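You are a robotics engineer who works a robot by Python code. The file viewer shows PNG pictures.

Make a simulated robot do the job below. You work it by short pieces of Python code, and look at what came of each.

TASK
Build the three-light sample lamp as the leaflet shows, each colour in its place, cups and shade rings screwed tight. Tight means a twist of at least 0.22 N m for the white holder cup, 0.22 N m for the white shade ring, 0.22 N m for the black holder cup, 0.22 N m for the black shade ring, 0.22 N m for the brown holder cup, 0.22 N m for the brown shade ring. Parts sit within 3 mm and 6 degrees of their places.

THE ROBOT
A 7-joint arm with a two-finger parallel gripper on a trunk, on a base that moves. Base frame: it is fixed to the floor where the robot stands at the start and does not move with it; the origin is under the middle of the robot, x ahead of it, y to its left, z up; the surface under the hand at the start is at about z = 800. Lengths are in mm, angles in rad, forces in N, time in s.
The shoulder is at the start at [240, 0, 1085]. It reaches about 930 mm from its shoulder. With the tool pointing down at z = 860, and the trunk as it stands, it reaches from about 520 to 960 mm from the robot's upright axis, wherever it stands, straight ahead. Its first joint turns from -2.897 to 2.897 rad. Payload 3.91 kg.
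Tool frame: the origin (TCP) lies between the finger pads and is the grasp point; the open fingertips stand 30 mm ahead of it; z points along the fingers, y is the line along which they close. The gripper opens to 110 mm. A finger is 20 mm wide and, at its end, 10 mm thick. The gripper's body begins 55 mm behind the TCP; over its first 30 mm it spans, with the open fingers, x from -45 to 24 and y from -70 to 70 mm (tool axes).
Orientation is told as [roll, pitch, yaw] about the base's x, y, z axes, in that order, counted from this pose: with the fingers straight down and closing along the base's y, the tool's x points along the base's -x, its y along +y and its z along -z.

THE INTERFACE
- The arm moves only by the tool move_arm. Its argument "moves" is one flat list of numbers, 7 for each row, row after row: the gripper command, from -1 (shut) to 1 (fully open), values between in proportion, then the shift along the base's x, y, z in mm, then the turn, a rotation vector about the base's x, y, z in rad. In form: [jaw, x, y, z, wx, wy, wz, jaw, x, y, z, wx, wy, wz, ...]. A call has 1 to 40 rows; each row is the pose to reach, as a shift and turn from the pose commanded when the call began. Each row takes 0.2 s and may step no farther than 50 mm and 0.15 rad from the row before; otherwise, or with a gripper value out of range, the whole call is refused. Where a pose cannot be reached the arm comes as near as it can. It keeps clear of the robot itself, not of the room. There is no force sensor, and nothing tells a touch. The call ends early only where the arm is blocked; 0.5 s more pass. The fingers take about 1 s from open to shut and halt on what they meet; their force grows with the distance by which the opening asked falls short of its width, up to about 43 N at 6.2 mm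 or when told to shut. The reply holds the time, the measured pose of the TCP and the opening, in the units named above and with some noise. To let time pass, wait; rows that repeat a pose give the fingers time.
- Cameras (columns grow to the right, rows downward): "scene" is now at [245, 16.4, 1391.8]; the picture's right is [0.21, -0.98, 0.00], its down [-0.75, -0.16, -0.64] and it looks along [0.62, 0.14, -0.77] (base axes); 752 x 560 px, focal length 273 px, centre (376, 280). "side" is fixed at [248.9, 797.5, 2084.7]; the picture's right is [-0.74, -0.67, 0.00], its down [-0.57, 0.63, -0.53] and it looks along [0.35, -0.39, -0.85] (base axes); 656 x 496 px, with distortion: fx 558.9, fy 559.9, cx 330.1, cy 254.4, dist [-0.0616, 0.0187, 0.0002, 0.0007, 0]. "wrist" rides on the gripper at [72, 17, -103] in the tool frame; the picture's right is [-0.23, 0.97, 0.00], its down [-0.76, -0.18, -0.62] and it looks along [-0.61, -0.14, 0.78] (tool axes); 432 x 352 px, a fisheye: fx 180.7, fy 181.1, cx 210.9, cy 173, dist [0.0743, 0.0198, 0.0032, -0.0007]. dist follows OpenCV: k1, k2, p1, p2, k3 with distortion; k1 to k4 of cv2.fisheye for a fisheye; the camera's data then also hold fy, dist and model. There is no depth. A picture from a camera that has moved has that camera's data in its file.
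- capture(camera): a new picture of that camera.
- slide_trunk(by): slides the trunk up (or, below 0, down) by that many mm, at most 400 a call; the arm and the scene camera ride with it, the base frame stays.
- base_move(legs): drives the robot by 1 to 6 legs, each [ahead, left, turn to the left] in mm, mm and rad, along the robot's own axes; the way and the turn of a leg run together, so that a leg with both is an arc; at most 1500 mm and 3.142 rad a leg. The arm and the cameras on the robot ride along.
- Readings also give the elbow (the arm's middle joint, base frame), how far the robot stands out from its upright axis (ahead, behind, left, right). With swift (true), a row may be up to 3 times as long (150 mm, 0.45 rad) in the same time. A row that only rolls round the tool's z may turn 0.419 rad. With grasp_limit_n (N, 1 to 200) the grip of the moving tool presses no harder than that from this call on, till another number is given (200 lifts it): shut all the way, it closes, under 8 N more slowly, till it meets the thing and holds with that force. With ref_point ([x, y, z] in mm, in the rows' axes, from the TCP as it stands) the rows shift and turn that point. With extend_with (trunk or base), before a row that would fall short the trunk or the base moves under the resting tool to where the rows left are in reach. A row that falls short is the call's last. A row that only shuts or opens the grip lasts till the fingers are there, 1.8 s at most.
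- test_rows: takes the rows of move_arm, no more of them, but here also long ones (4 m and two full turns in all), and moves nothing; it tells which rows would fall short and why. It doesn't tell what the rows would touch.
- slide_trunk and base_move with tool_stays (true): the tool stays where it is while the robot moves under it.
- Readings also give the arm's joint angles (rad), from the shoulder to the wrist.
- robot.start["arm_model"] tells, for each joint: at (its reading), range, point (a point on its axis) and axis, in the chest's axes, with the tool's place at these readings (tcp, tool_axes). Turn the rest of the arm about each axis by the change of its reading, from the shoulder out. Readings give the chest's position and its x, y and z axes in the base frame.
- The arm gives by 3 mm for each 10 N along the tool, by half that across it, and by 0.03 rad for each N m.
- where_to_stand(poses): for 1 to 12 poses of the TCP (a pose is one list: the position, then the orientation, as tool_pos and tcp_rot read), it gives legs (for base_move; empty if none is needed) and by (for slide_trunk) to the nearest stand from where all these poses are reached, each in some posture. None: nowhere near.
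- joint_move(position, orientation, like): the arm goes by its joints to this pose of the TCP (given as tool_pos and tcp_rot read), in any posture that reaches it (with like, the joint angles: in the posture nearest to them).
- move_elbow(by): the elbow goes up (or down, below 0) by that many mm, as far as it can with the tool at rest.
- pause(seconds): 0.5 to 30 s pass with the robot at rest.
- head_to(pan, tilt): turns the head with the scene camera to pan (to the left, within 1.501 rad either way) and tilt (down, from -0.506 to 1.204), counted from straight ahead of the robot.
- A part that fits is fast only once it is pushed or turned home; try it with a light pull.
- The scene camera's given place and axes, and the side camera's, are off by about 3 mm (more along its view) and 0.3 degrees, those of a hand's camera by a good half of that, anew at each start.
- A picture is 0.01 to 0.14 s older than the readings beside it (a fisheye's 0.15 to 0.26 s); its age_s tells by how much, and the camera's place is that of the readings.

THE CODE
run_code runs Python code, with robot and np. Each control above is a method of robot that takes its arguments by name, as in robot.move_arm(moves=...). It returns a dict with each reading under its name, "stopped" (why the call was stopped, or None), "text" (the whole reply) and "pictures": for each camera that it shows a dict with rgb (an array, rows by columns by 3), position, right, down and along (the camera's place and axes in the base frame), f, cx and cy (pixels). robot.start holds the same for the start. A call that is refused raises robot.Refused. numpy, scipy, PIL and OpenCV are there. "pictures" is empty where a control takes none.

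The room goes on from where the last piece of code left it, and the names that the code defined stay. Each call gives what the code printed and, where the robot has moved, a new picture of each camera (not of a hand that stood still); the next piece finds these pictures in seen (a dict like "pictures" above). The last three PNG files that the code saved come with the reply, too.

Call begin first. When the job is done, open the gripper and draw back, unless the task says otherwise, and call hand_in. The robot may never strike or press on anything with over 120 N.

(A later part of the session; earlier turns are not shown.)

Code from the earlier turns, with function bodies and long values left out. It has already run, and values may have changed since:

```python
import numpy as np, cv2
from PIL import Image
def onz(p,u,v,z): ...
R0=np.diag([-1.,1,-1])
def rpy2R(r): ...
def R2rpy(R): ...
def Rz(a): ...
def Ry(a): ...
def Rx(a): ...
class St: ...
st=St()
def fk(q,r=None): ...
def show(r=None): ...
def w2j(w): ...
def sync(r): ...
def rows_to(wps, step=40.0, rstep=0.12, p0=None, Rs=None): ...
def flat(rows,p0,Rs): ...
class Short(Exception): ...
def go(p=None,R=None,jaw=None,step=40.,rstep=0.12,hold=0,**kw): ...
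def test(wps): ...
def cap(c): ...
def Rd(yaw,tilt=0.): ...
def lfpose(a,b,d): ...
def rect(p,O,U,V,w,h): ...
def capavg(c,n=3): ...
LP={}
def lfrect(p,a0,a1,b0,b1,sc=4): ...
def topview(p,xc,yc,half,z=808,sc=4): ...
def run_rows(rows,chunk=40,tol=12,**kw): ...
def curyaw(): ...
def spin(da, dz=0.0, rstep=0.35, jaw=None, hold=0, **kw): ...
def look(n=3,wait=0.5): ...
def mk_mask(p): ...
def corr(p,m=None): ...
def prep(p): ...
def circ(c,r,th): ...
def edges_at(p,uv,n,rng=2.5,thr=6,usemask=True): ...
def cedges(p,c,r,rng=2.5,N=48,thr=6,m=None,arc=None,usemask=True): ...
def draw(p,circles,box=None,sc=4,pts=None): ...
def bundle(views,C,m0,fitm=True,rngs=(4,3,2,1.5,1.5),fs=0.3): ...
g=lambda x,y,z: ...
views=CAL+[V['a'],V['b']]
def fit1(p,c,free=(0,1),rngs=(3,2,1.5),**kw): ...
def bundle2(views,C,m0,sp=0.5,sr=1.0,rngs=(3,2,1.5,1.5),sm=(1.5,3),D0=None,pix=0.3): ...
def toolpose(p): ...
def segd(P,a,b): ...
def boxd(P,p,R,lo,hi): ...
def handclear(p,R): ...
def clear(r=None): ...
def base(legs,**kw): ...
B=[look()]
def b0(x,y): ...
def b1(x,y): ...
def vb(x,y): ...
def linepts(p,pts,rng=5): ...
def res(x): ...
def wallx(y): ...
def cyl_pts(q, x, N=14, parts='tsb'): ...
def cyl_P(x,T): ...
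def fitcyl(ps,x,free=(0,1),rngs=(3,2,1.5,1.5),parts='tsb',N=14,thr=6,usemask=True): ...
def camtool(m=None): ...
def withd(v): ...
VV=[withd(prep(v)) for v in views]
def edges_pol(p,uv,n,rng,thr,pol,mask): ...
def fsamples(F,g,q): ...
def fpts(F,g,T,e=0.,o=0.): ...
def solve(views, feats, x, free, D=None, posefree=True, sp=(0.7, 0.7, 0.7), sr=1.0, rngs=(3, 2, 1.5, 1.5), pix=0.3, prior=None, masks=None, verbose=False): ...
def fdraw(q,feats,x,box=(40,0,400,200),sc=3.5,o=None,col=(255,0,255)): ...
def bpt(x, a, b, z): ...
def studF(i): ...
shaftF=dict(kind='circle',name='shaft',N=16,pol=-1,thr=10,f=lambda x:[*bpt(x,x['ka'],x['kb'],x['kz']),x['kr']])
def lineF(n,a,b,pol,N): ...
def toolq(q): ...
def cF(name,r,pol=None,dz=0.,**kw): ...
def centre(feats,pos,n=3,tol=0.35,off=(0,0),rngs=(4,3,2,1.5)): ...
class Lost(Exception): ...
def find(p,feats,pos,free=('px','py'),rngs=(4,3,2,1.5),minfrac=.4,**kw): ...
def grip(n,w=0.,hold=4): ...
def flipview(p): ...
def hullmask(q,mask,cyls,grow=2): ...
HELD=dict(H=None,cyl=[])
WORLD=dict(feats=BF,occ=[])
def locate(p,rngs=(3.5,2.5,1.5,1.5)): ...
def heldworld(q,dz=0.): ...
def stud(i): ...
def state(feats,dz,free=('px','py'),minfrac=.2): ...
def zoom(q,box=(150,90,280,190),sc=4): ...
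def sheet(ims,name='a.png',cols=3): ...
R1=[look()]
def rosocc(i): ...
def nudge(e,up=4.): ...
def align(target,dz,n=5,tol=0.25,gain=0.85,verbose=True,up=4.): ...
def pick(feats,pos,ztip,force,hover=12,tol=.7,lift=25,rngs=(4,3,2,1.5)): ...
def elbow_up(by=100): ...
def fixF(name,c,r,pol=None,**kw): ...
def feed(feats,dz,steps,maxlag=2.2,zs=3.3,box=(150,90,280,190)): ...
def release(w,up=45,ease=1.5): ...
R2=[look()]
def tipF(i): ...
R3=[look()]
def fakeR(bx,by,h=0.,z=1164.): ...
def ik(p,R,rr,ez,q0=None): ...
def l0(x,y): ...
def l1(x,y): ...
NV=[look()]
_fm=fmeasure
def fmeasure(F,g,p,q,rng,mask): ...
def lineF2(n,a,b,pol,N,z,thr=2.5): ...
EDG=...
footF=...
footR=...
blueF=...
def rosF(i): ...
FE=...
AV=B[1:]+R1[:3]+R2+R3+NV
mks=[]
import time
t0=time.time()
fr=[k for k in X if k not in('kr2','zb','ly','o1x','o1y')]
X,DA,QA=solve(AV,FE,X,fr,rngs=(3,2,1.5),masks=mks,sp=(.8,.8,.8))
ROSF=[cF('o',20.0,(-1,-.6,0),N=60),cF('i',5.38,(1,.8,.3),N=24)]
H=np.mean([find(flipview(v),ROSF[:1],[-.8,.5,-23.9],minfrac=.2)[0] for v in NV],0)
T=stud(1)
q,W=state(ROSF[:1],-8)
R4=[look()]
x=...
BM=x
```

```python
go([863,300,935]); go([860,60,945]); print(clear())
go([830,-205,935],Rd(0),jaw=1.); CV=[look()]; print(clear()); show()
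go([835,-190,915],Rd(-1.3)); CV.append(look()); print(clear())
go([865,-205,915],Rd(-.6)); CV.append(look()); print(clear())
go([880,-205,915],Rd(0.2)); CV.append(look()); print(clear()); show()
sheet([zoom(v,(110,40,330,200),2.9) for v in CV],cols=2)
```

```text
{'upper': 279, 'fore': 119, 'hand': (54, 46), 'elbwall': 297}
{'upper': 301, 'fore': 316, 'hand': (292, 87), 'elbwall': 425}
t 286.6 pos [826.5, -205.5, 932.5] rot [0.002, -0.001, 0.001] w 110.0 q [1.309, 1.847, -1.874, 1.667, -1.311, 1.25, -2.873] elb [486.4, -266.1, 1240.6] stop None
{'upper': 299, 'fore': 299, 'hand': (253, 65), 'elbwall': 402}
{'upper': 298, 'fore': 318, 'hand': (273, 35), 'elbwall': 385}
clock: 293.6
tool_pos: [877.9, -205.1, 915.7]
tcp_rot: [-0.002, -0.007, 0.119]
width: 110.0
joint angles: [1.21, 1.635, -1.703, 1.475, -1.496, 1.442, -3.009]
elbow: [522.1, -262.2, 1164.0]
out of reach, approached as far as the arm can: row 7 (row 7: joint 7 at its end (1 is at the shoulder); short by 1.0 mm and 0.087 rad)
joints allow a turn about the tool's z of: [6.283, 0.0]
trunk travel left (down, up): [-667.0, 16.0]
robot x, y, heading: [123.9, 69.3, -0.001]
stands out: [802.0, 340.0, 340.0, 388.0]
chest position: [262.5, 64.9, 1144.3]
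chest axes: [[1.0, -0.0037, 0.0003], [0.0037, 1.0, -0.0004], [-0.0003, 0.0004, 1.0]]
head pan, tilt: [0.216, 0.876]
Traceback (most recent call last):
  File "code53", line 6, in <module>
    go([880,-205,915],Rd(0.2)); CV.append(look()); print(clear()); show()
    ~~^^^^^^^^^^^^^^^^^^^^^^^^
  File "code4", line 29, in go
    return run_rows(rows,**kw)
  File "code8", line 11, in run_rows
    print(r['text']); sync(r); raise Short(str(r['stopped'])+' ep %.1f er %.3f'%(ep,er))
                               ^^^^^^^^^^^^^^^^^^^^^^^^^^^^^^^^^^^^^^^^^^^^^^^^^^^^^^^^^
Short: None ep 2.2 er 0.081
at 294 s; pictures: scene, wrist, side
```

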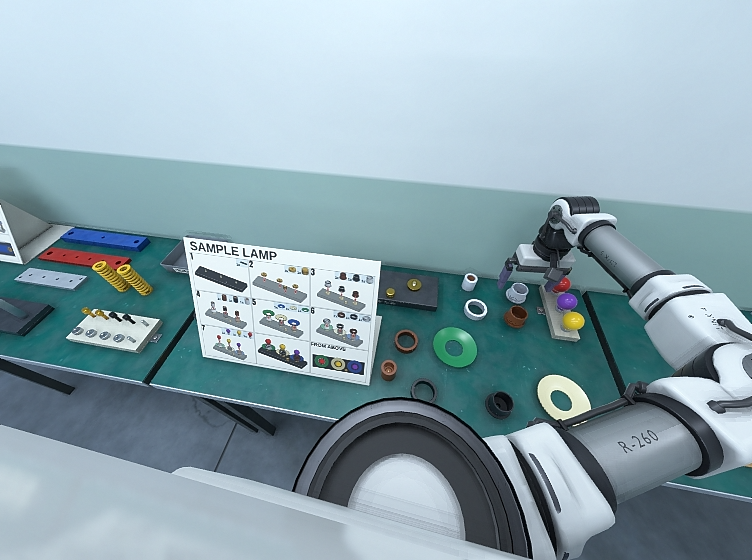

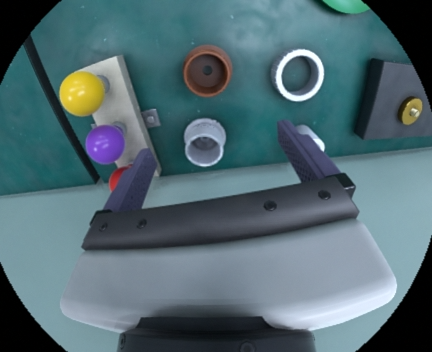

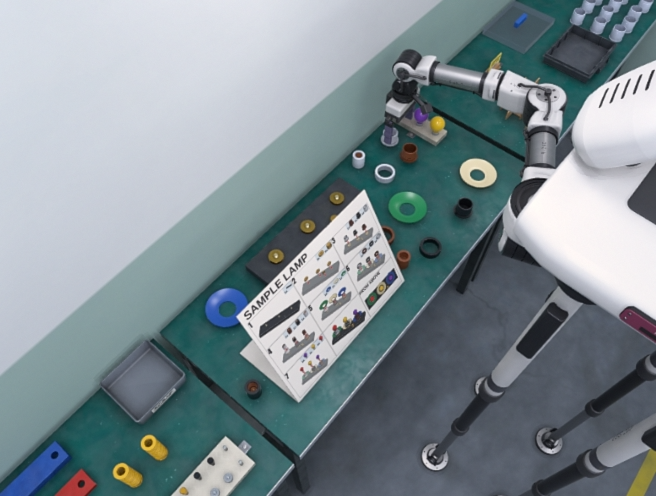

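```python
CV.append(look())
sheet([zoom(v,(130,35,330,195),3.2) for v in CV],cols=2)
def cupF(n,pre,ro='ro',bright=1):
    return [dict(kind='circle',name=pre+'i',N=36,pol=1,thr=6,maxr=2,f=lambda x:[x[pre+'x'],x[pre+'y'],x['zt'],x['ri']]),
            dict(kind='circle',name=pre+'o',N=20,arc=(1.7,4.58),pol=(-1,0,0) if pre=='b' else -1,thr=8,maxr=2,f=lambda x:[x[pre+'x'],x[pre+'y'],x['zt'],x['ro']]),
            dict(kind='circle',name=pre+'f',N=20,arc=(-1.4,1.4),pol=(-1,.2,.4) if pre=='b' else -1,thr=8,f=lambda x:[x[pre+'x'],x[pre+'y'],799.6,x['rf']])]
wrF=[dict(kind='circle',name='wr',N=30,pol=-1,thr=15,maxr=2,f=lambda x:[x['rx'],x['ry'],x['rz'],x['rro']]),dict(kind='circle',name='wri',N=30,pol=1,thr=15,maxr=2,f=lambda x:[x['rx'],x['ry'],x['rz'],x['rri']])]
xc=dict(bx=826.,by=-205.,wx=909.,wy=-218.,zt=842.3,ri=18.6,ro=22.,rf=27.,rx=836.3,ry=-103.3,rz=817.6,rro=29.1,rri=22.3)
FC=cupF(0,'b')+cupF(0,'w')+wrF
xc,Dc,Qc=solve(CV+[VV[i] for i in(2,4,5,7,11)],FC,xc,list(xc),rngs=(3,2,1.5,1.5))
print({k:round(float(v),2) for k,v in xc.items()},solve.info,solve.sd[:13])
sheet([fdraw(q,FC,xc,(130,35,330,195),3.2) for q in Qc[:4]],'b.png',cols=2)
```

```text
{'bx': 829.34, 'by': -206.96, 'wx': 915.45, 'wy': -220.23, 'zt': 834.7, 'ri': 19.21, 'ro': 22.66, 'rf': 27.69, 'rx': 839.86, 'ry': -101.63, 'rz': 809.71, 'rro': 30.07, 'rri': 23.16} {'bi': (324, 0.17), 'bo': (180, 0.12), 'bf': (180, 0.09), 'wi': (205, 0.17), 'wo': (105, 0.07), 'wf': (165, 0.16), 'wr': (213, 0.13), 'wri': (225, 0.11)} [0.261 0.255 0.309 0.264 0.128 0.031 0.046 0.062 0.27  0.257 0.202 0.051 0.043]
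at 294 s; pictures: scene, wrist, side, a.png, b.png
```

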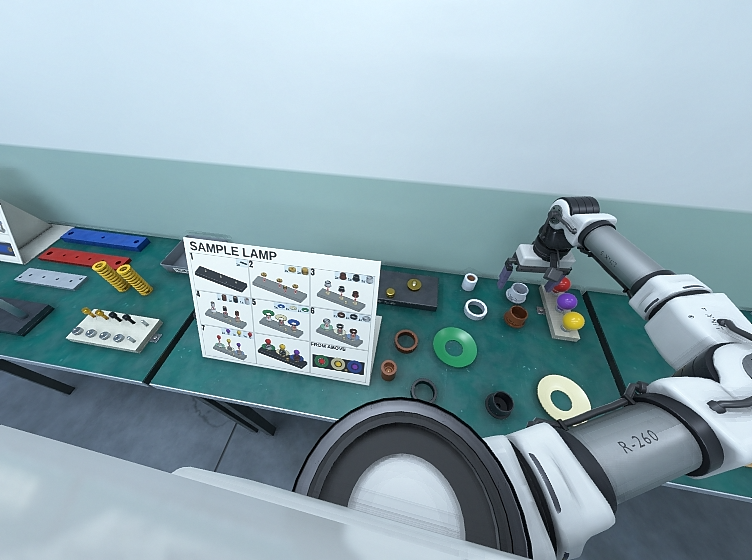

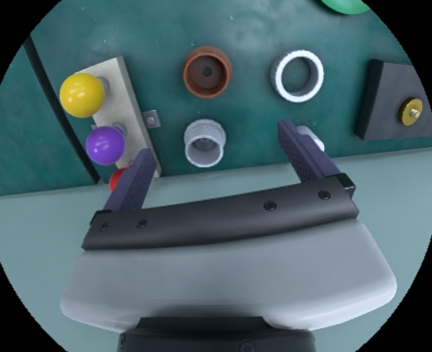

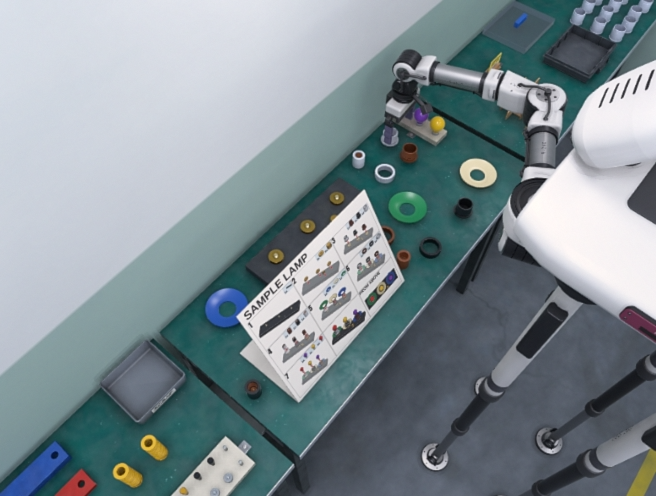

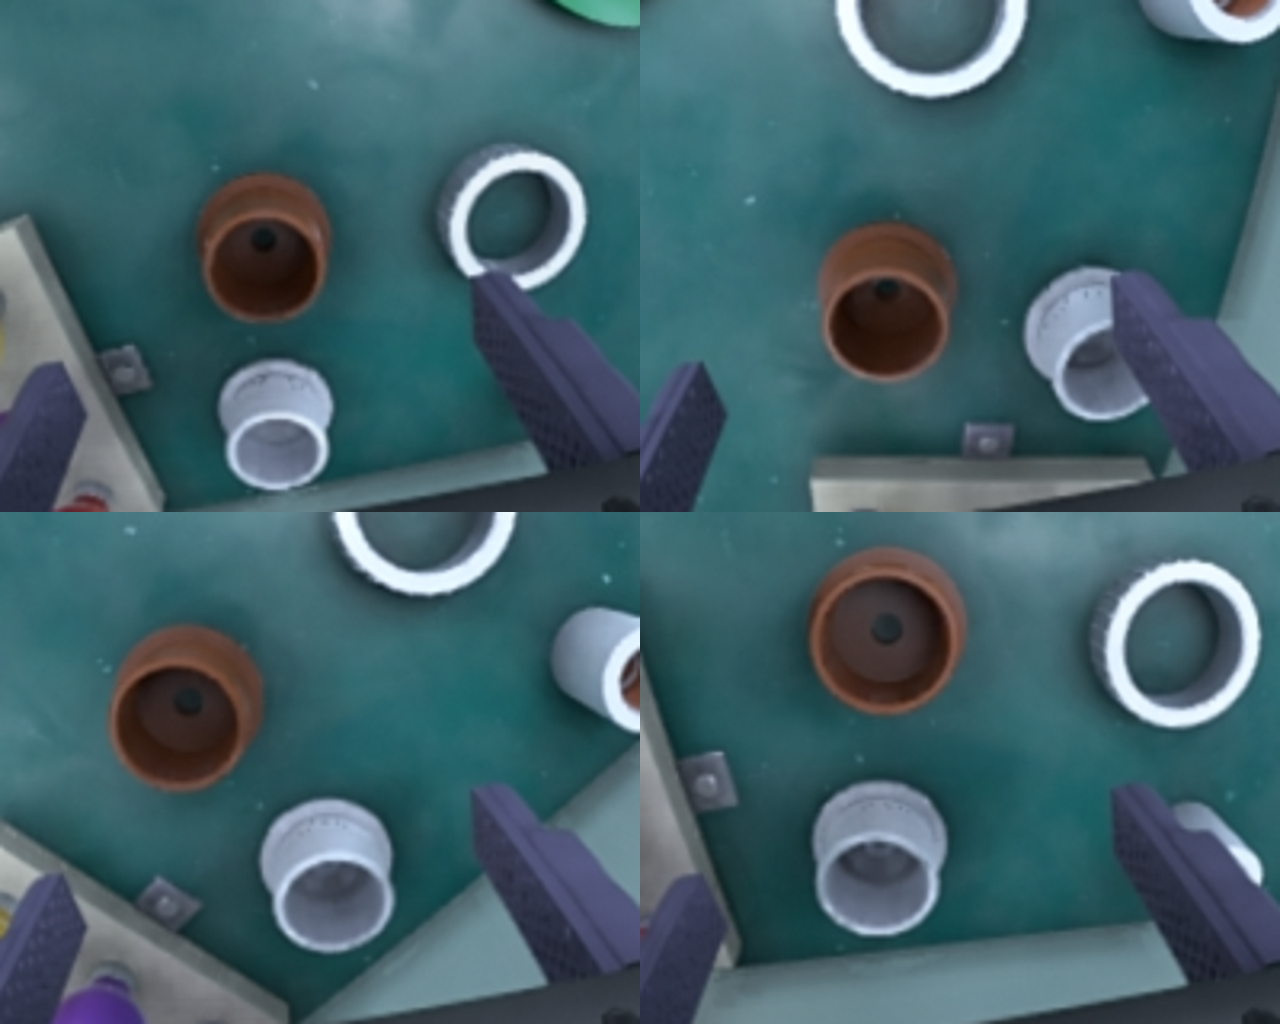

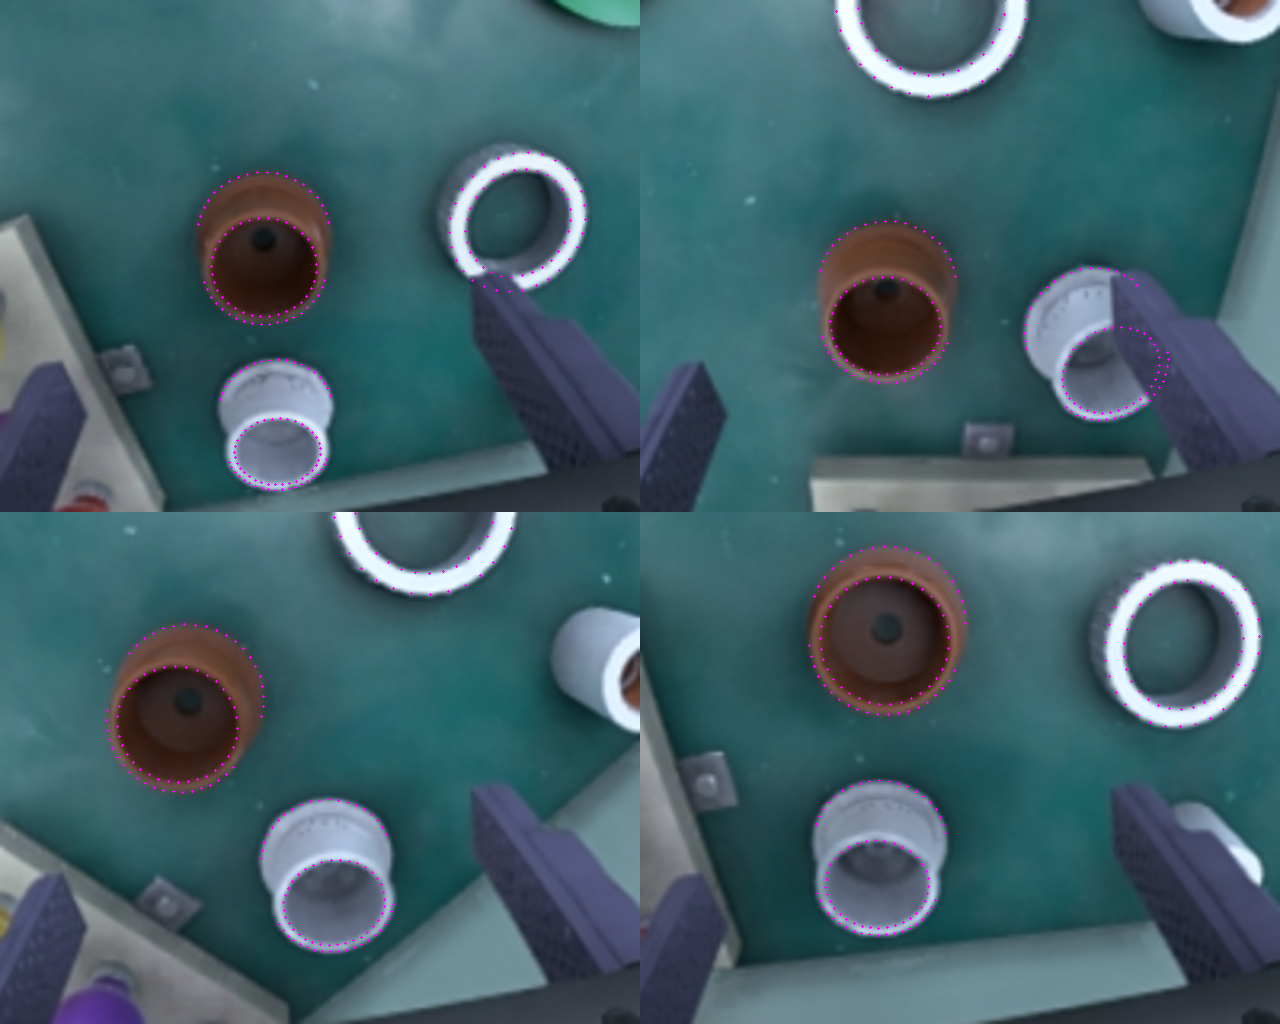

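```python
def cupF(pre):
    return [dict(kind='circle',name=pre+'i',N=36,pol=1,thr=6,maxr=2,f=lambda x:[x[pre+'x'],x[pre+'y'],x['zt'],x['ri']]),
            dict(kind='circle',name=pre+'o',N=20,arc=(1.7,4.58),pol=(-1,0,0) if pre=='b' else -1,thr=8,maxr=2,f=lambda x:[x[pre+'x'],x[pre+'y'],x['zt'],x['ro']]),
            dict(kind='circle',name=pre+'f',N=20,arc=(-1.4,1.4),pol=(-1,.2,.4) if pre=='b' else -1,thr=8,f=lambda x:[x[pre+'x'],x[pre+'y'],x['zf'],x['rf']])]
xc=dict(bx=826.,by=-205.,wx=909.,wy=-218.,zt=842.3,ri=18.6,ro=22.,rf=27.,zf=807.,rx=836.3,ry=-103.3,rz=817.6,rro=29.1,rri=22.3)
FC=cupF('b')+cupF('w')+wrF
xc,Dc,Qc=solve(CV+[views[i] for i in(2,4,5,7,11)],FC,xc,list(xc),rngs=(3,2,1.5,1.5))
print({k:round(float(v),2) for k,v in xc.items()},solve.info,solve.sd[:14]); print(Dc[:,:3])
sheet([fdraw(q,FC,xc,(130,35,330,195),3.2) for q in Qc[:4]],'b.png',cols=2)
pq=corr(LP['d']); 
Image.fromarray(np.hstack([zoom(LP['a'],(70,105,150,165),8),zoom(LP['d'],(20,150,100,210),8)])).save('a.png')
```

```text
{'bx': 827.0, 'by': -205.46, 'wx': 910.52, 'wy': -218.29, 'zt': 841.32, 'ri': 18.64, 'ro': 21.98, 'rf': 26.94, 'zf': 807.58, 'rx': 837.23, 'ry': -103.22, 'rz': 816.99, 'rro': 29.19, 'rri': 22.48} {'bi': (324, 0.17), 'bo': (180, 0.13), 'bf': (180, 0.11), 'wi': (205, 0.18), 'wo': (105, 0.08), 'wf': (165, 0.15), 'wr': (212, 0.13), 'wri': (225, 0.1)} [0.345 0.302 0.581 0.334 0.691 0.066 0.082 0.1   0.807 0.372 0.299 0.774 0.104 0.082]
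[[-0.053 -0.877 -0.349]
 [-1.112  0.784  0.264]
 [-0.104  0.347 -0.13 ]
 [-1.031 -0.089  0.345]
 [ 0.454  0.65  -0.258]
 [ 0.707 -1.295  0.748]
 [-0.248 -0.617  1.029]
 [ 0.217  0.435 -0.065]
 [ 1.172  0.661 -1.583]]
at 294 s; pictures: b.png, a.png
```

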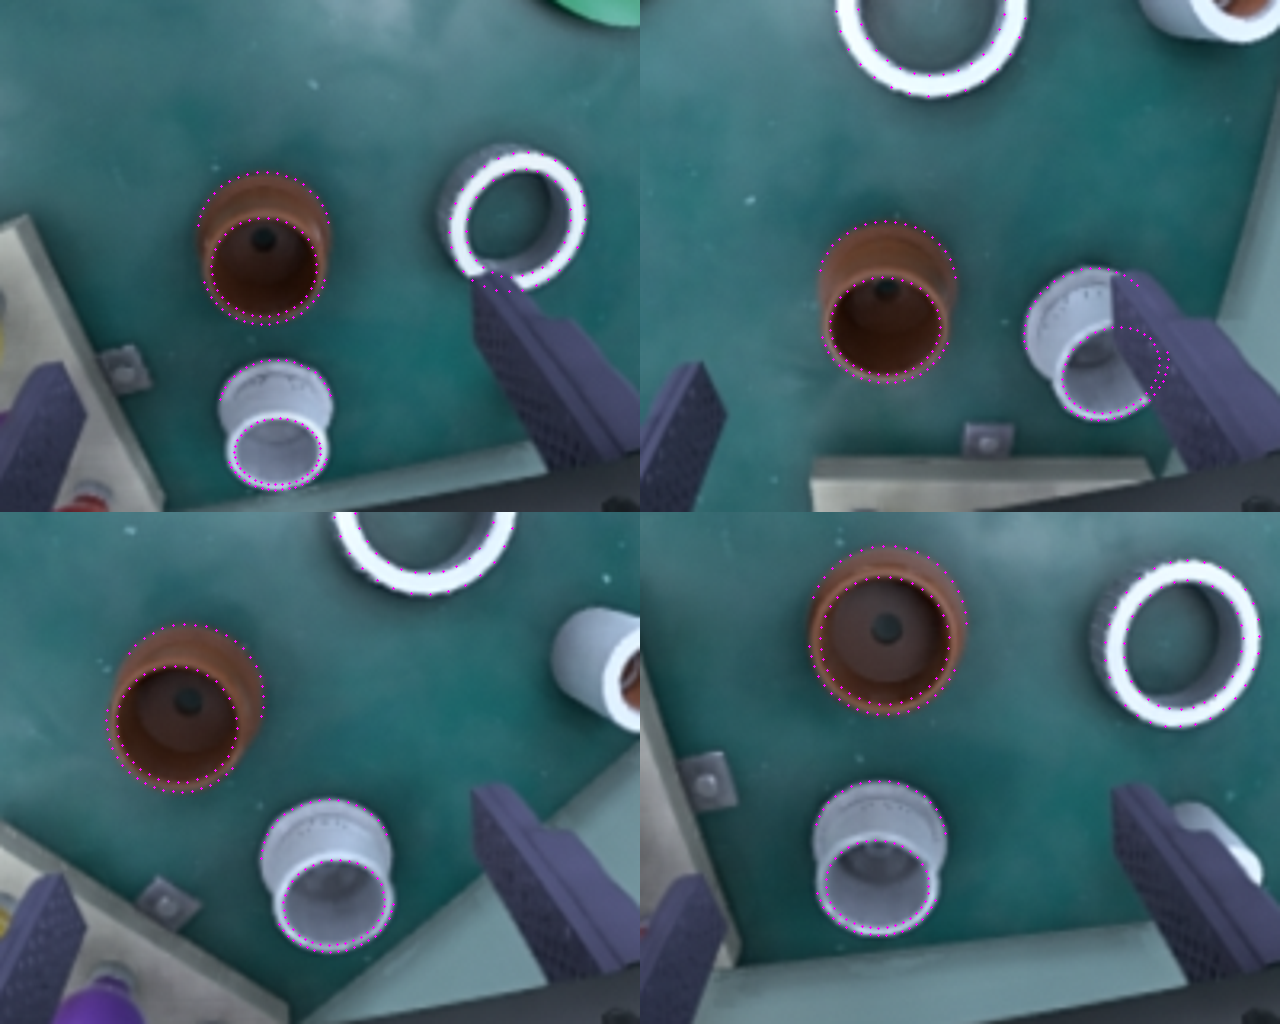

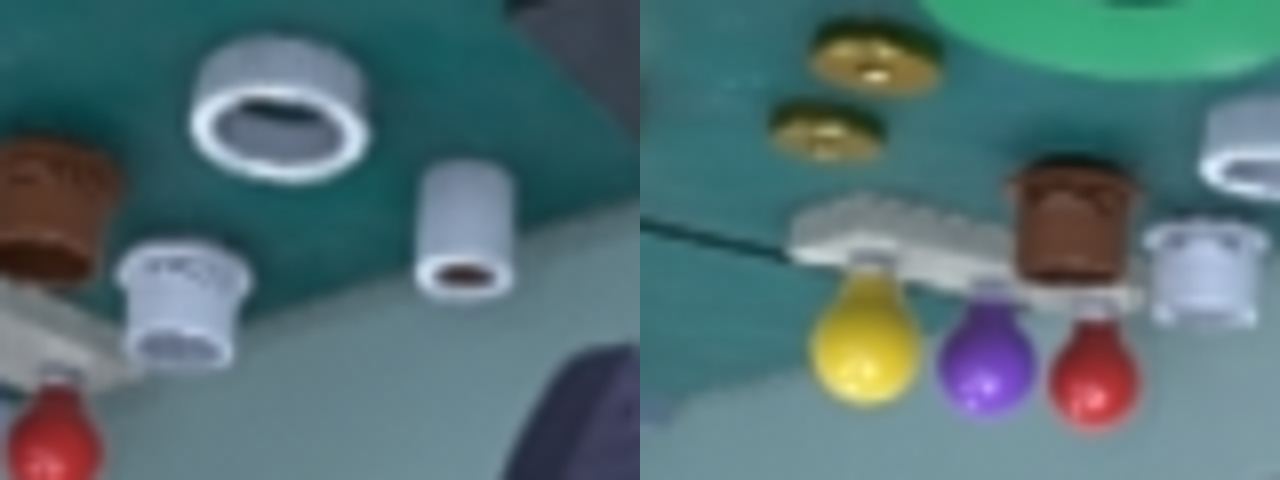

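```python
def cupfeats(col):
    po={'b':(-1,0,0),'w':-1,'k':None}[col]; pf={'b':(-1,.2,.4),'w':-1,'k':(0,1,1)}[col]
    return [cF('ci',18.64,1,N=40,maxr=2.5,thr=5),cF('co',21.98,po,N=20,arc=(1.9,4.38),maxr=2.5,thr=6),cF('fo',26.94,pf,dz=-33.74,N=20,arc=(-1.2,1.2),thr=6)]
def trunk_top():
    up=st.last['trunk travel left (down, up)'][1]
    if up>6:
        r=robot.slide_trunk(by=up-2,tool_stays=True); sync(r); print('trunk',r['chest position'])
go([830,-205,915],Rd(-.3),jaw=w2j(66)); trunk_top()
CB=cupfeats('b')
H,x,q=pick(CB,[827,-205.5,841.3],815.5,20,hover=10,lift=30)
sheet([fdraw(q,CB,x,(150,100,280,210),6)])
```

```text
trunk [264.1, 64.7, 1166.7]
part [ 829.132 -205.943  841.3  ] tip [ 828.78  -205.825  850.738] err [ 0.352 -0.118 -9.438] {'ci': (40, 0.36), 'co': (20, 0.15), 'fo': (20, 0.09)}
before grip [-0.167  0.63  -4.638] tip 815.9365959673212 817.5
t 302.4 pos [828.1, -205.8, 847.4] rot [0.003, 0.001, -0.304] w 43.3 q [1.319, 1.508, -1.805, 1.604, -1.639, 1.339, -2.546] elb [485.0, -275.5, 1137.7] stop None
('px', 'py', 'pz') [ 0.014  0.232 -4.771] {'ci': (25, 0.58), 'co': (7, 0.13), 'fo': (18, 0.16)}
('px', 'py') [-0.041  0.277 -4.638] {'ci': (25, 0.53), 'co': (7, 0.17), 'fo': (18, 0.18)}
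at 304 s; pictures: scene, wrist, side, a.png
```

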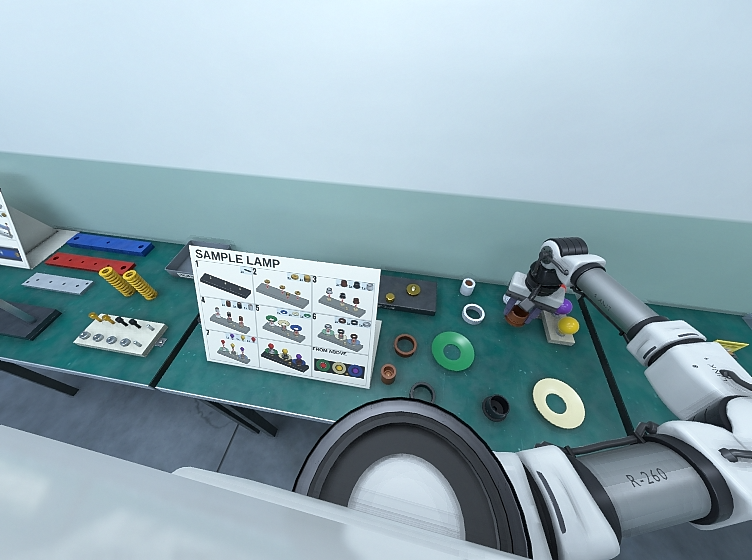

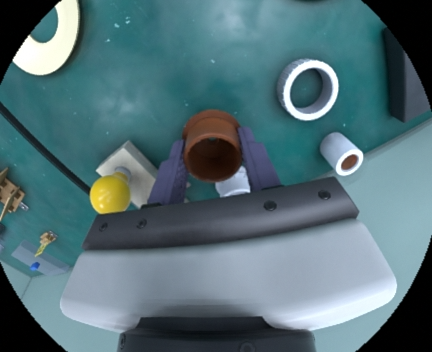

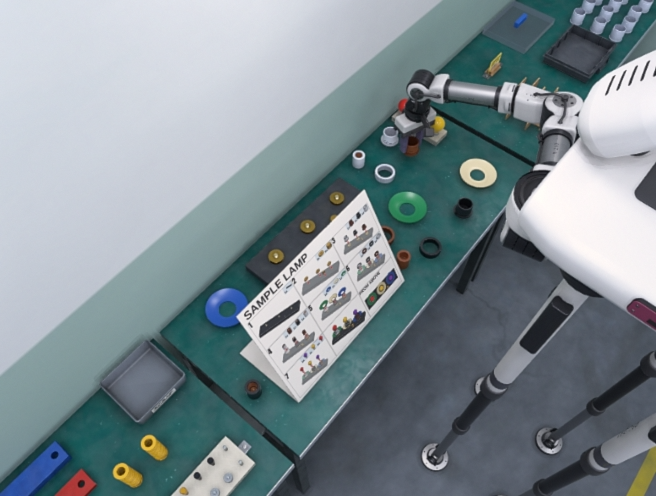

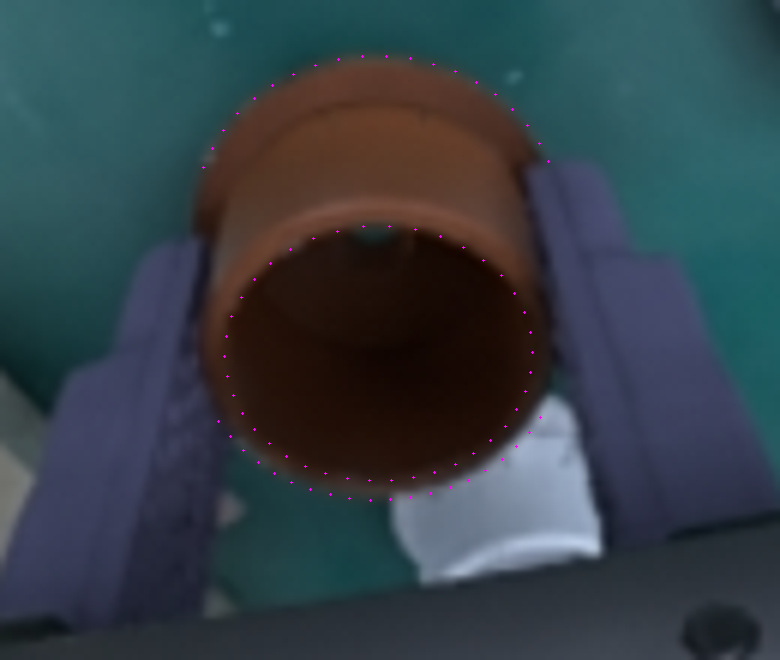

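```python
HELD.update(H=np.array([.15,.35,-5.0]),cyl=[(0,-42,22,22),(-30,-34,27,27)])
go([830,-190,940]); go([862,60,940],Rd(0)); elbow_up(60); go([866,70,930],Rd(.55)); show(); print(clear())
knobF=dict(kind='circle',name='knob',N=24,pol=(-1,-.6,0),f=lambda x:[*bpt(x,x['ka'],x['kb'],843.4),11.2])
T=stud(3)
go([T[0]+2,T[1],T[2]+47+4],step=15,hold=1); print(clear())
q,W,e=align(T,-42,n=5,tol=.35)
Image.fromarray(fdraw(q,WORLD['feats'],BM,(0,0,432,220),3)).save('b.png')
q,W,lag=feed(CB,-42,[W[2]-841.8,1.5,1.5,1.5,1.5],maxlag=1.6,box=(150,100,280,200))
```

```text
elbow [613.7, -182.0, 1249.7] None
t 309.0 pos [866.1, 68.4, 931.3] rot [0.004, 0.002, 0.557] w 43.3 q [0.846, 1.787, -1.815, 1.791, -1.401, 1.292, -2.81] elb [622.0, -180.0, 1230.4] stop None
{'upper': 271, 'fore': 115, 'hand': (86, 27), 'elbwall': 284}
{'upper': 261, 'fore': 106, 'hand': (100, 20), 'elbwall': 272}
 held [871.387  74.455 845.909] err [-1.223  0.189] rpy [  3.   4. 553.] sd [0.153 0.105 0.145] {'t1': (14, 0.48), 't2': (14, 0.17), 'ros1': (32, 0.15), 'ros2': (37, 0.14), 'foot': (30, 0.05), 'footR': (10, 0.06), 'blue': (34, 0.25), 'bluei': (24, 0.16), 'front': (59, 0.12), 'right': (20, 0.6), 'left': (20, 0.3)}
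 held [871.071  74.299 845.938] err [-0.907  0.344] rpy [  2.9   3.8 552.9] sd [0.151 0.104 0.138] 
 held [869.95   74.964 846.05 ] err [ 0.213 -0.32 ] rpy [  3.1   4.8 552.9] sd [0.154 0.108 0.159] 
 held [870.277  73.955 846.525] err [-0.113  0.688] rpy [  3.2   4.3 553.2] sd [0.152 0.103 0.146] 
 held [870.272  74.189 846.231] err [-0.109  0.455] rpy [  3.1   4.3 553.1] sd [0.152 0.103 0.142] 
 held [870.027  75.169 846.296] err [ 0.136 -0.526] rpy [  2.8   3.7 552.8] sd [0.153 0.105 0.15 ] 
held [870.04   75.18  846.285] lag [-0.031 -1.012  0.042] dH [ 0.463 -0.609  0.   ] rpy [  2.8   3.8 552.9] w 43.3
held [869.692  74.904 843.576] lag [-0.404 -1.25   1.829] dH [ 0.278 -0.44   0.   ] rpy [  1.8   3.7 552.8] w 43.3
  resistance 1.8
at 320 s; pictures: scene, wrist, side, b.png, a.png
```

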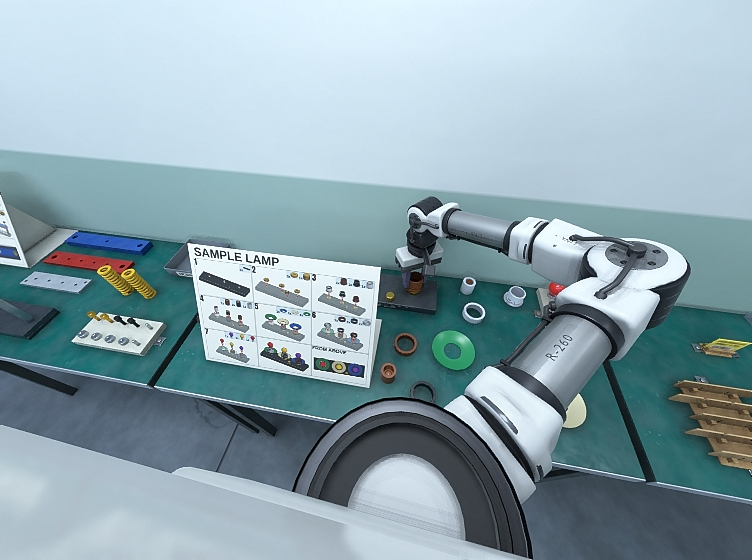

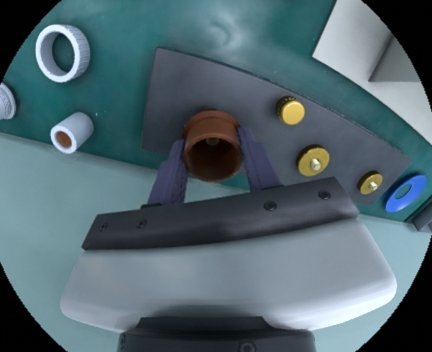

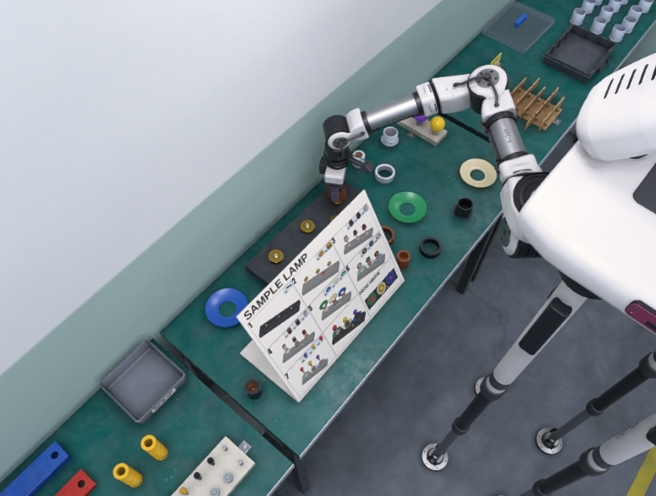

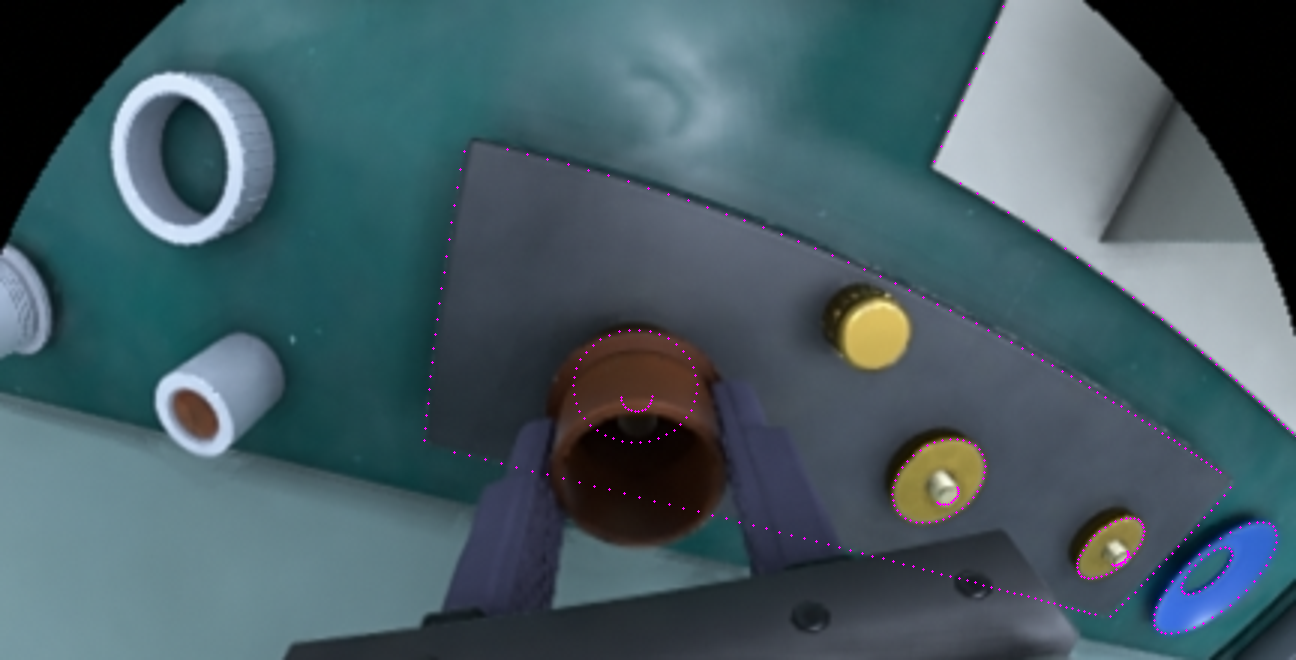

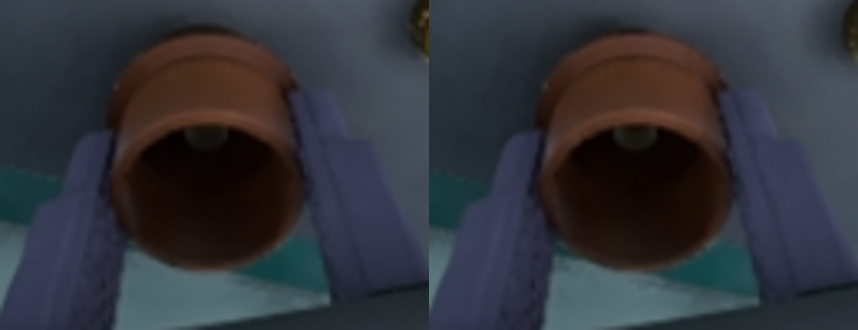

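```python
def wrap(a): return (a+np.pi)%(2*np.pi)-np.pi
def turn(da,dz=0.,rstep=0.15,hold=1,shift=(0,0),**kw):
    # turn about the vertical axis of the held part
    h=st.R@(R0@HELD['H']) if HELD['H'] is not None else np.zeros(3); h[2]=0
    c=st.p+h; n=int(np.ceil(abs(da)/rstep)); sh=np.array([shift[0],shift[1],dz])
    rows=[(c-Rz(da*i/n)@h+sh*i/n,Rz(da*i/n)@st.R,st.jaw) for i in range(1,n+1)]
    return run_rows(rows+[rows[-1]]*hold,**kw)
LOG=[]
def sstate(dz):
    p=look(2); q=locate(p); tp,tR=toolq(q); W=heldworld(q,dz); rp=R2rpy(tR); yl=wrap(rp[2]-curyaw())*1e3
    print('yaw %.2f'%curyaw(),'held',np.round(W,2),'lag',np.round(tp-st.p,1),'tilt',np.round(rp[:2]*1e3,1),'yawlag %.1f'%yl,'(read %.0f)'%(wrap(st.last['tcp_rot'][2]-curyaw())*1e3),'w',p['w'],'D',np.round(locate.D[:3],1),'n',sum(v[0] for v in solve.info.values()))
    LOG.append(q); return q,W,tp-st.p,yl
go(st.p+[0,0,-1.],hold=1); q,W,lag,yl=sstate(-42); ims=[zoom(q,(150,100,280,200),3.3)]
for k in range(5):
    turn(-.46); q,W,lag,yl=sstate(-42); ims.append(zoom(q,(150,100,280,200),3.3))
    if yl>20: break
sheet(ims); print(clear())
```

```text
yaw 0.55 held [869.71  74.91 843.54] lag [-0.4 -1.3  2.8] tilt [2.5 4. ] yawlag 3.3 (read 5) w 43.3 D [-0.3  0.8 -0.1] n 284
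yaw 0.09 held [869.83  75.1  843.48] lag [-0.2 -1.1  2.7] tilt [1.2 5.2] yawlag 9.0 (read 11) w 43.3 D [-0.3 -0.3 -0.2] n 181
yaw -0.37 held [869.73  74.8  843.61] lag [-0.4 -1.4  2.9] tilt [-0.9  3.6] yawlag 9.1 (read 8) w 43.3 D [0.6 0.1 0.9] n 119
yaw -0.83 held [870.07  74.81 843.56] lag [-0.  -1.5  2.8] tilt [-1.5  5. ] yawlag 6.1 (read 6) w 43.3 D [-0.2 -0.6  1.5] n 78
yaw -1.29 held [871.26  75.24 844.82] lag [ 1.  -1.1  4.1] tilt [1.  4.2] yawlag 4.9 (read 6) w 43.3 D [ 1.1 -0.1  2.1] n 72
yaw -1.75 held [870.17  75.16 841.4 ] lag [-0.  -1.1  0.7] tilt [-2.4  1.9] yawlag 8.0 (read 9) w 43.3 D [ 0.8  1.2 -0.9] n 91
{'upper': 262, 'fore': 103, 'hand': (97, 23), 'elbwall': 269}
at 329 s; pictures: scene, wrist, side, a.png
```

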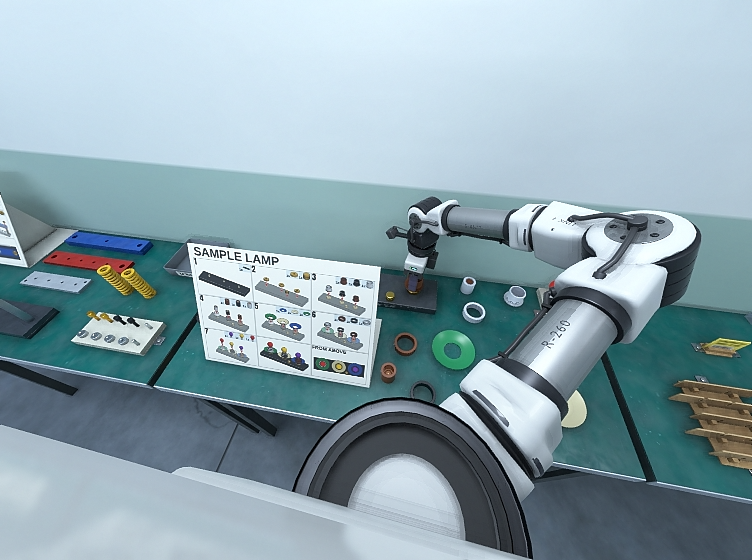

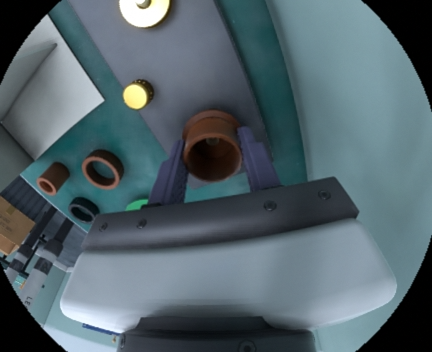

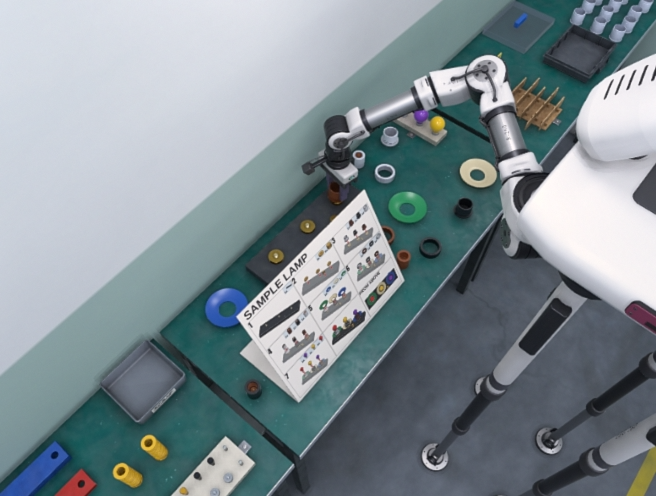

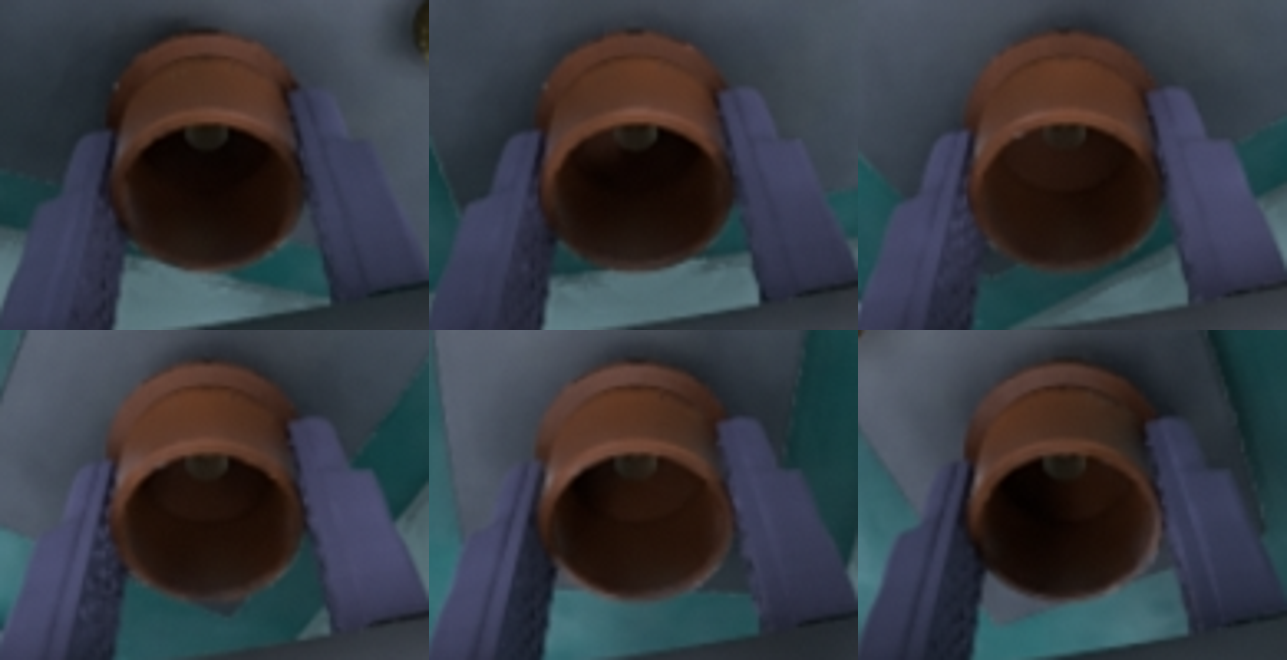

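```python
def ringLM(n,pol,thr): return [dict(kind='circle',name=n,N=30,pol=[-v for v in pol],thr=thr,maxr=2,f=lambda x:[x[n+'x'],x[n+'y'],x['ringz'],x['ringro']]),dict(kind='circle',name=n+'i',N=30,pol=pol,thr=thr,maxr=2,f=lambda x:[x[n+'x'],x[n+'y'],x['ringz'],x['ringri']])]
knobF=dict(kind='circle',name='knob',N=24,pol=(-1,-.6,0),thr=10,f=lambda x:[x['knx'],x['kny'],x['knz'],x['knr']])
greenF=[dict(kind='circle',name='green',N=40,pol=(0,-1,0),thr=8,f=lambda x:[x['gx'],x['gy'],x['gz'],x['gr']])]
brR=ringLM('brr',(1,.5,.3),8); whR=ringLM('whr',(1,1,1),15)
X=dict(BM,brrx=696.,brry=71.,whrx=837.2,whry=-103.2,ringz=817.,ringro=29.2,ringri=22.5,knx=824.2,kny=135.8,knz=843.4,knr=11.,gx=711.7,gy=-50.2,gz=811.5,gr=53.8)
raw=lambda q:dict(q,_c=True)
good=[raw(QA[i]) for i in(0,1,6,7,10,12,13)]+[raw(LOG[0]),raw(LOG[1])]
for g_ in good[-2:]: g_['stage']=4
X,_,_=solve(good,brR+whR+greenF+[dict(knobF,stages=(3,4))],X,['brrx','brry','whrx','whry','ringz','ringro','ringri','knx','kny','knz','knr','gx','gy','gz','gr'],posefree=False,rngs=(3,2,1.5,1.5))
print({k:round(float(X[k]),2) for k in['brrx','brry','whrx','whry','ringz','ringro','ringri','knx','kny','knz','knr','gx','gy','gz','gr']},solve.info)
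BM=X
WORLD['feats']=[tipF(1),tipF(2),tipF(3),rosF(1),rosF(2),rosF(3),footF,footR,knobF]+blueF+EDG+brR+whR+greenF
def unc(q,D=None): return q
for q in LOG:
    p=dict(q); q2=locate(p); print(heldworld(q2,-42),locate.sd[:3],solve.info)
Image.fromarray(fdraw(q2,WORLD['feats'],BM,(0,0,432,240),3)).save('b.png')
```

```text
{'brrx': 700.81, 'brry': 72.98, 'whrx': 837.87, 'whry': -102.95, 'ringz': 816.97, 'ringro': 29.11, 'ringri': 22.53, 'knx': 824.32, 'kny': 136.35, 'knz': 843.21, 'knr': 10.99, 'gx': 712.47, 'gy': -49.05, 'gz': 811.03, 'gr': 54.01} {'brr': (89, 0.23), 'brri': (85, 0.31), 'whr': (165, 0.16), 'whri': (169, 0.16), 'green': (104, 0.12), 'knob': (96, 0.26)}
[869.719  74.874 843.641] [0.139 0.089 0.072] {'t1': (14, 0.39), 't2': (14, 0.11), 'ros1': (30, 0.14), 'ros2': (31, 0.16), 'foot': (30, 0.05), 'footR': (11, 0.07), 'knob': (24, 0.2), 'blue': (34, 0.14), 'bluei': (24, 0.15), 'front': (57, 0.12), 'right': (20, 0.6), 'left': (20, 0.29), 'whr': (22, 0.11), 'whri': (24, 0.18)}
[869.843  75.089 843.39 ] [0.143 0.118 0.07 ] {'t2': (14, 0.26), 'ros1': (22, 0.1), 'ros2': (40, 0.16), 'foot': (9, 0.16), 'knob': (24, 0.17), 'front': (42, 0.14), 'back': (38, 0.15), 'right': (16, 0.24), 'whr': (30, 0.2), 'whri': (30, 0.12), 'green': (13, 0.07)}
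[869.804  75.024 843.339] [0.135 0.123 0.074] {'t2': (14, 0.2), 'ros2': (40, 0.29), 'knob': (24, 0.49), 'front': (29, 0.09), 'back': (28, 0.2), 'right': (9, 0.47), 'brr': (8, 0.17), 'brri': (7, 1.02), 'whr': (30, 0.14), 'whri': (30, 0.2), 'green': (27, 0.1)}
[870.072  75.161 843.103] [0.143 0.131 0.093] {'t2': (7, 0.27), 'ros2': (23, 0.19), 'knob': (24, 0.57), 'front': (25, 0.18), 'back': (23, 0.29), 'brr': (26, 0.23), 'brri': (30, 0.22), 'whr': (6, 0.37), 'green': (40, 0.16)}
[871.161  75.471 844.587] [0.149 0.164 0.147] {'ros2': (9, 1.02), 'foot': (5, 0.01), 'footR': (14, 0.26), 'knob': (24, 0.5), 'front': (25, 0.24), 'back': (20, 0.32), 'brr': (30, 0.21), 'brri': (30, 0.17), 'green': (22, 0.15)}
[870.319  75.11  841.991] [0.145 0.165 0.171] {'ros2': (20, 0.23), 'foot': (11, 0.14), 'footR': (14, 0.05), 'knob': (24, 0.41), 'front': (26, 0.51), 'back': (21, 0.28), 'brr': (30, 0.18), 'brri': (30, 0.24)}
at 329 s; pictures: b.png
```

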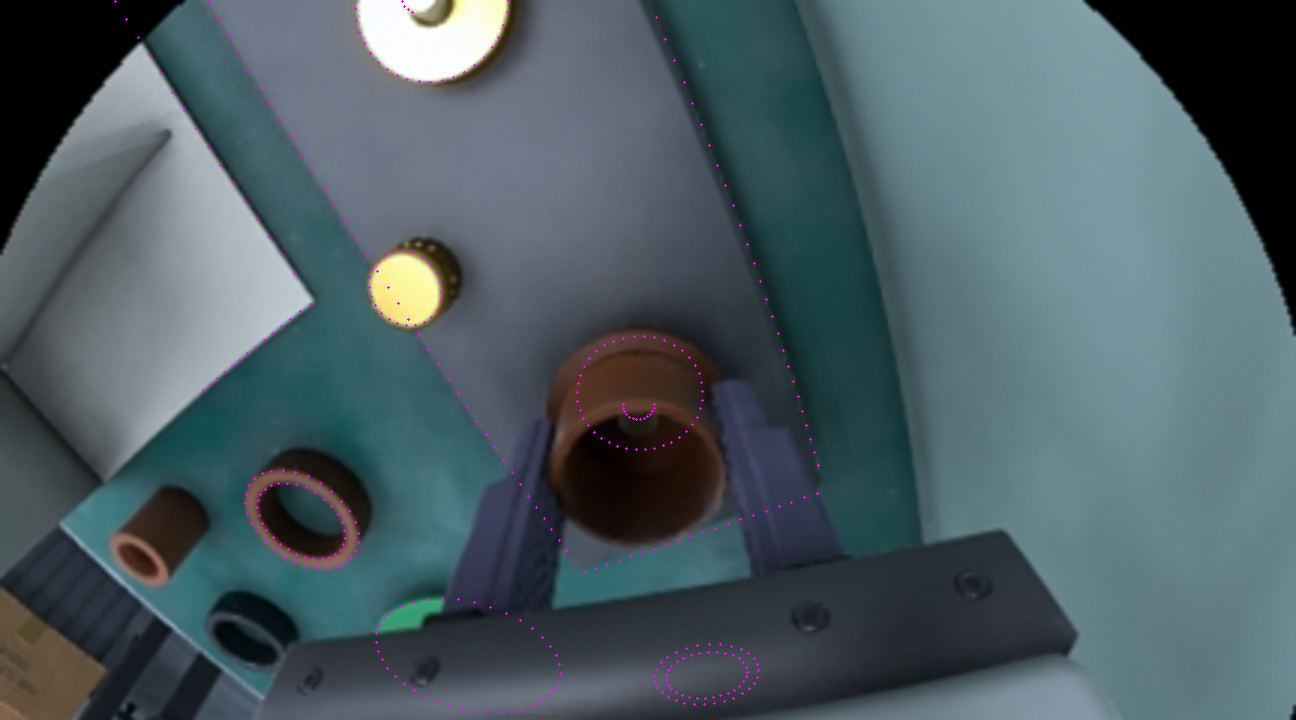

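```python
q,W,lag,yl=sstate(-42); ims=[zoom(q,(150,100,280,200),3.3)]
for d in(2.5,1.5,1.5):
    go(st.p+[0,0,d],hold=1); q,W,lag,yl=sstate(-42); ims.append(zoom(q,(150,100,280,200),3.3)); print(st.last['tool_pos'])
sheet(ims,cols=2)
```

```text
yaw -1.75 held [870.29  75.11 842.07] lag [ 0.2 -1.1  1.3] tilt [-3.8  0.4] yawlag 7.9 (read 9) w 43.3 D [ 1.2  1.4 -0.4] n 175
yaw -1.75 held [870.27  75.07 842.09] lag [ 0.1 -1.2 -1.2] tilt [-3.5  0.6] yawlag 7.9 (read 9) w 43.3 D [ 1.1  1.3 -0.3] n 176
[870.1, 73.6, 890.4]
yaw -1.75 held [870.26  75.09 842.1 ] lag [ 0.1 -1.1 -2.7] tilt [-3.2  0.4] yawlag 7.8 (read 9) w 43.3 D [ 1.1  1.2 -0.3] n 175
[870.1, 73.6, 890.4]
yaw -1.75 held [870.24  75.1  842.04] lag [ 0.1 -1.1 -4.2] tilt [-3.3  0.4] yawlag 7.8 (read 9) w 43.3 D [ 1.1  1.3 -0.4] n 176
[870.1, 73.6, 890.4]
at 333 s; pictures: scene, wrist, side, a.png
```

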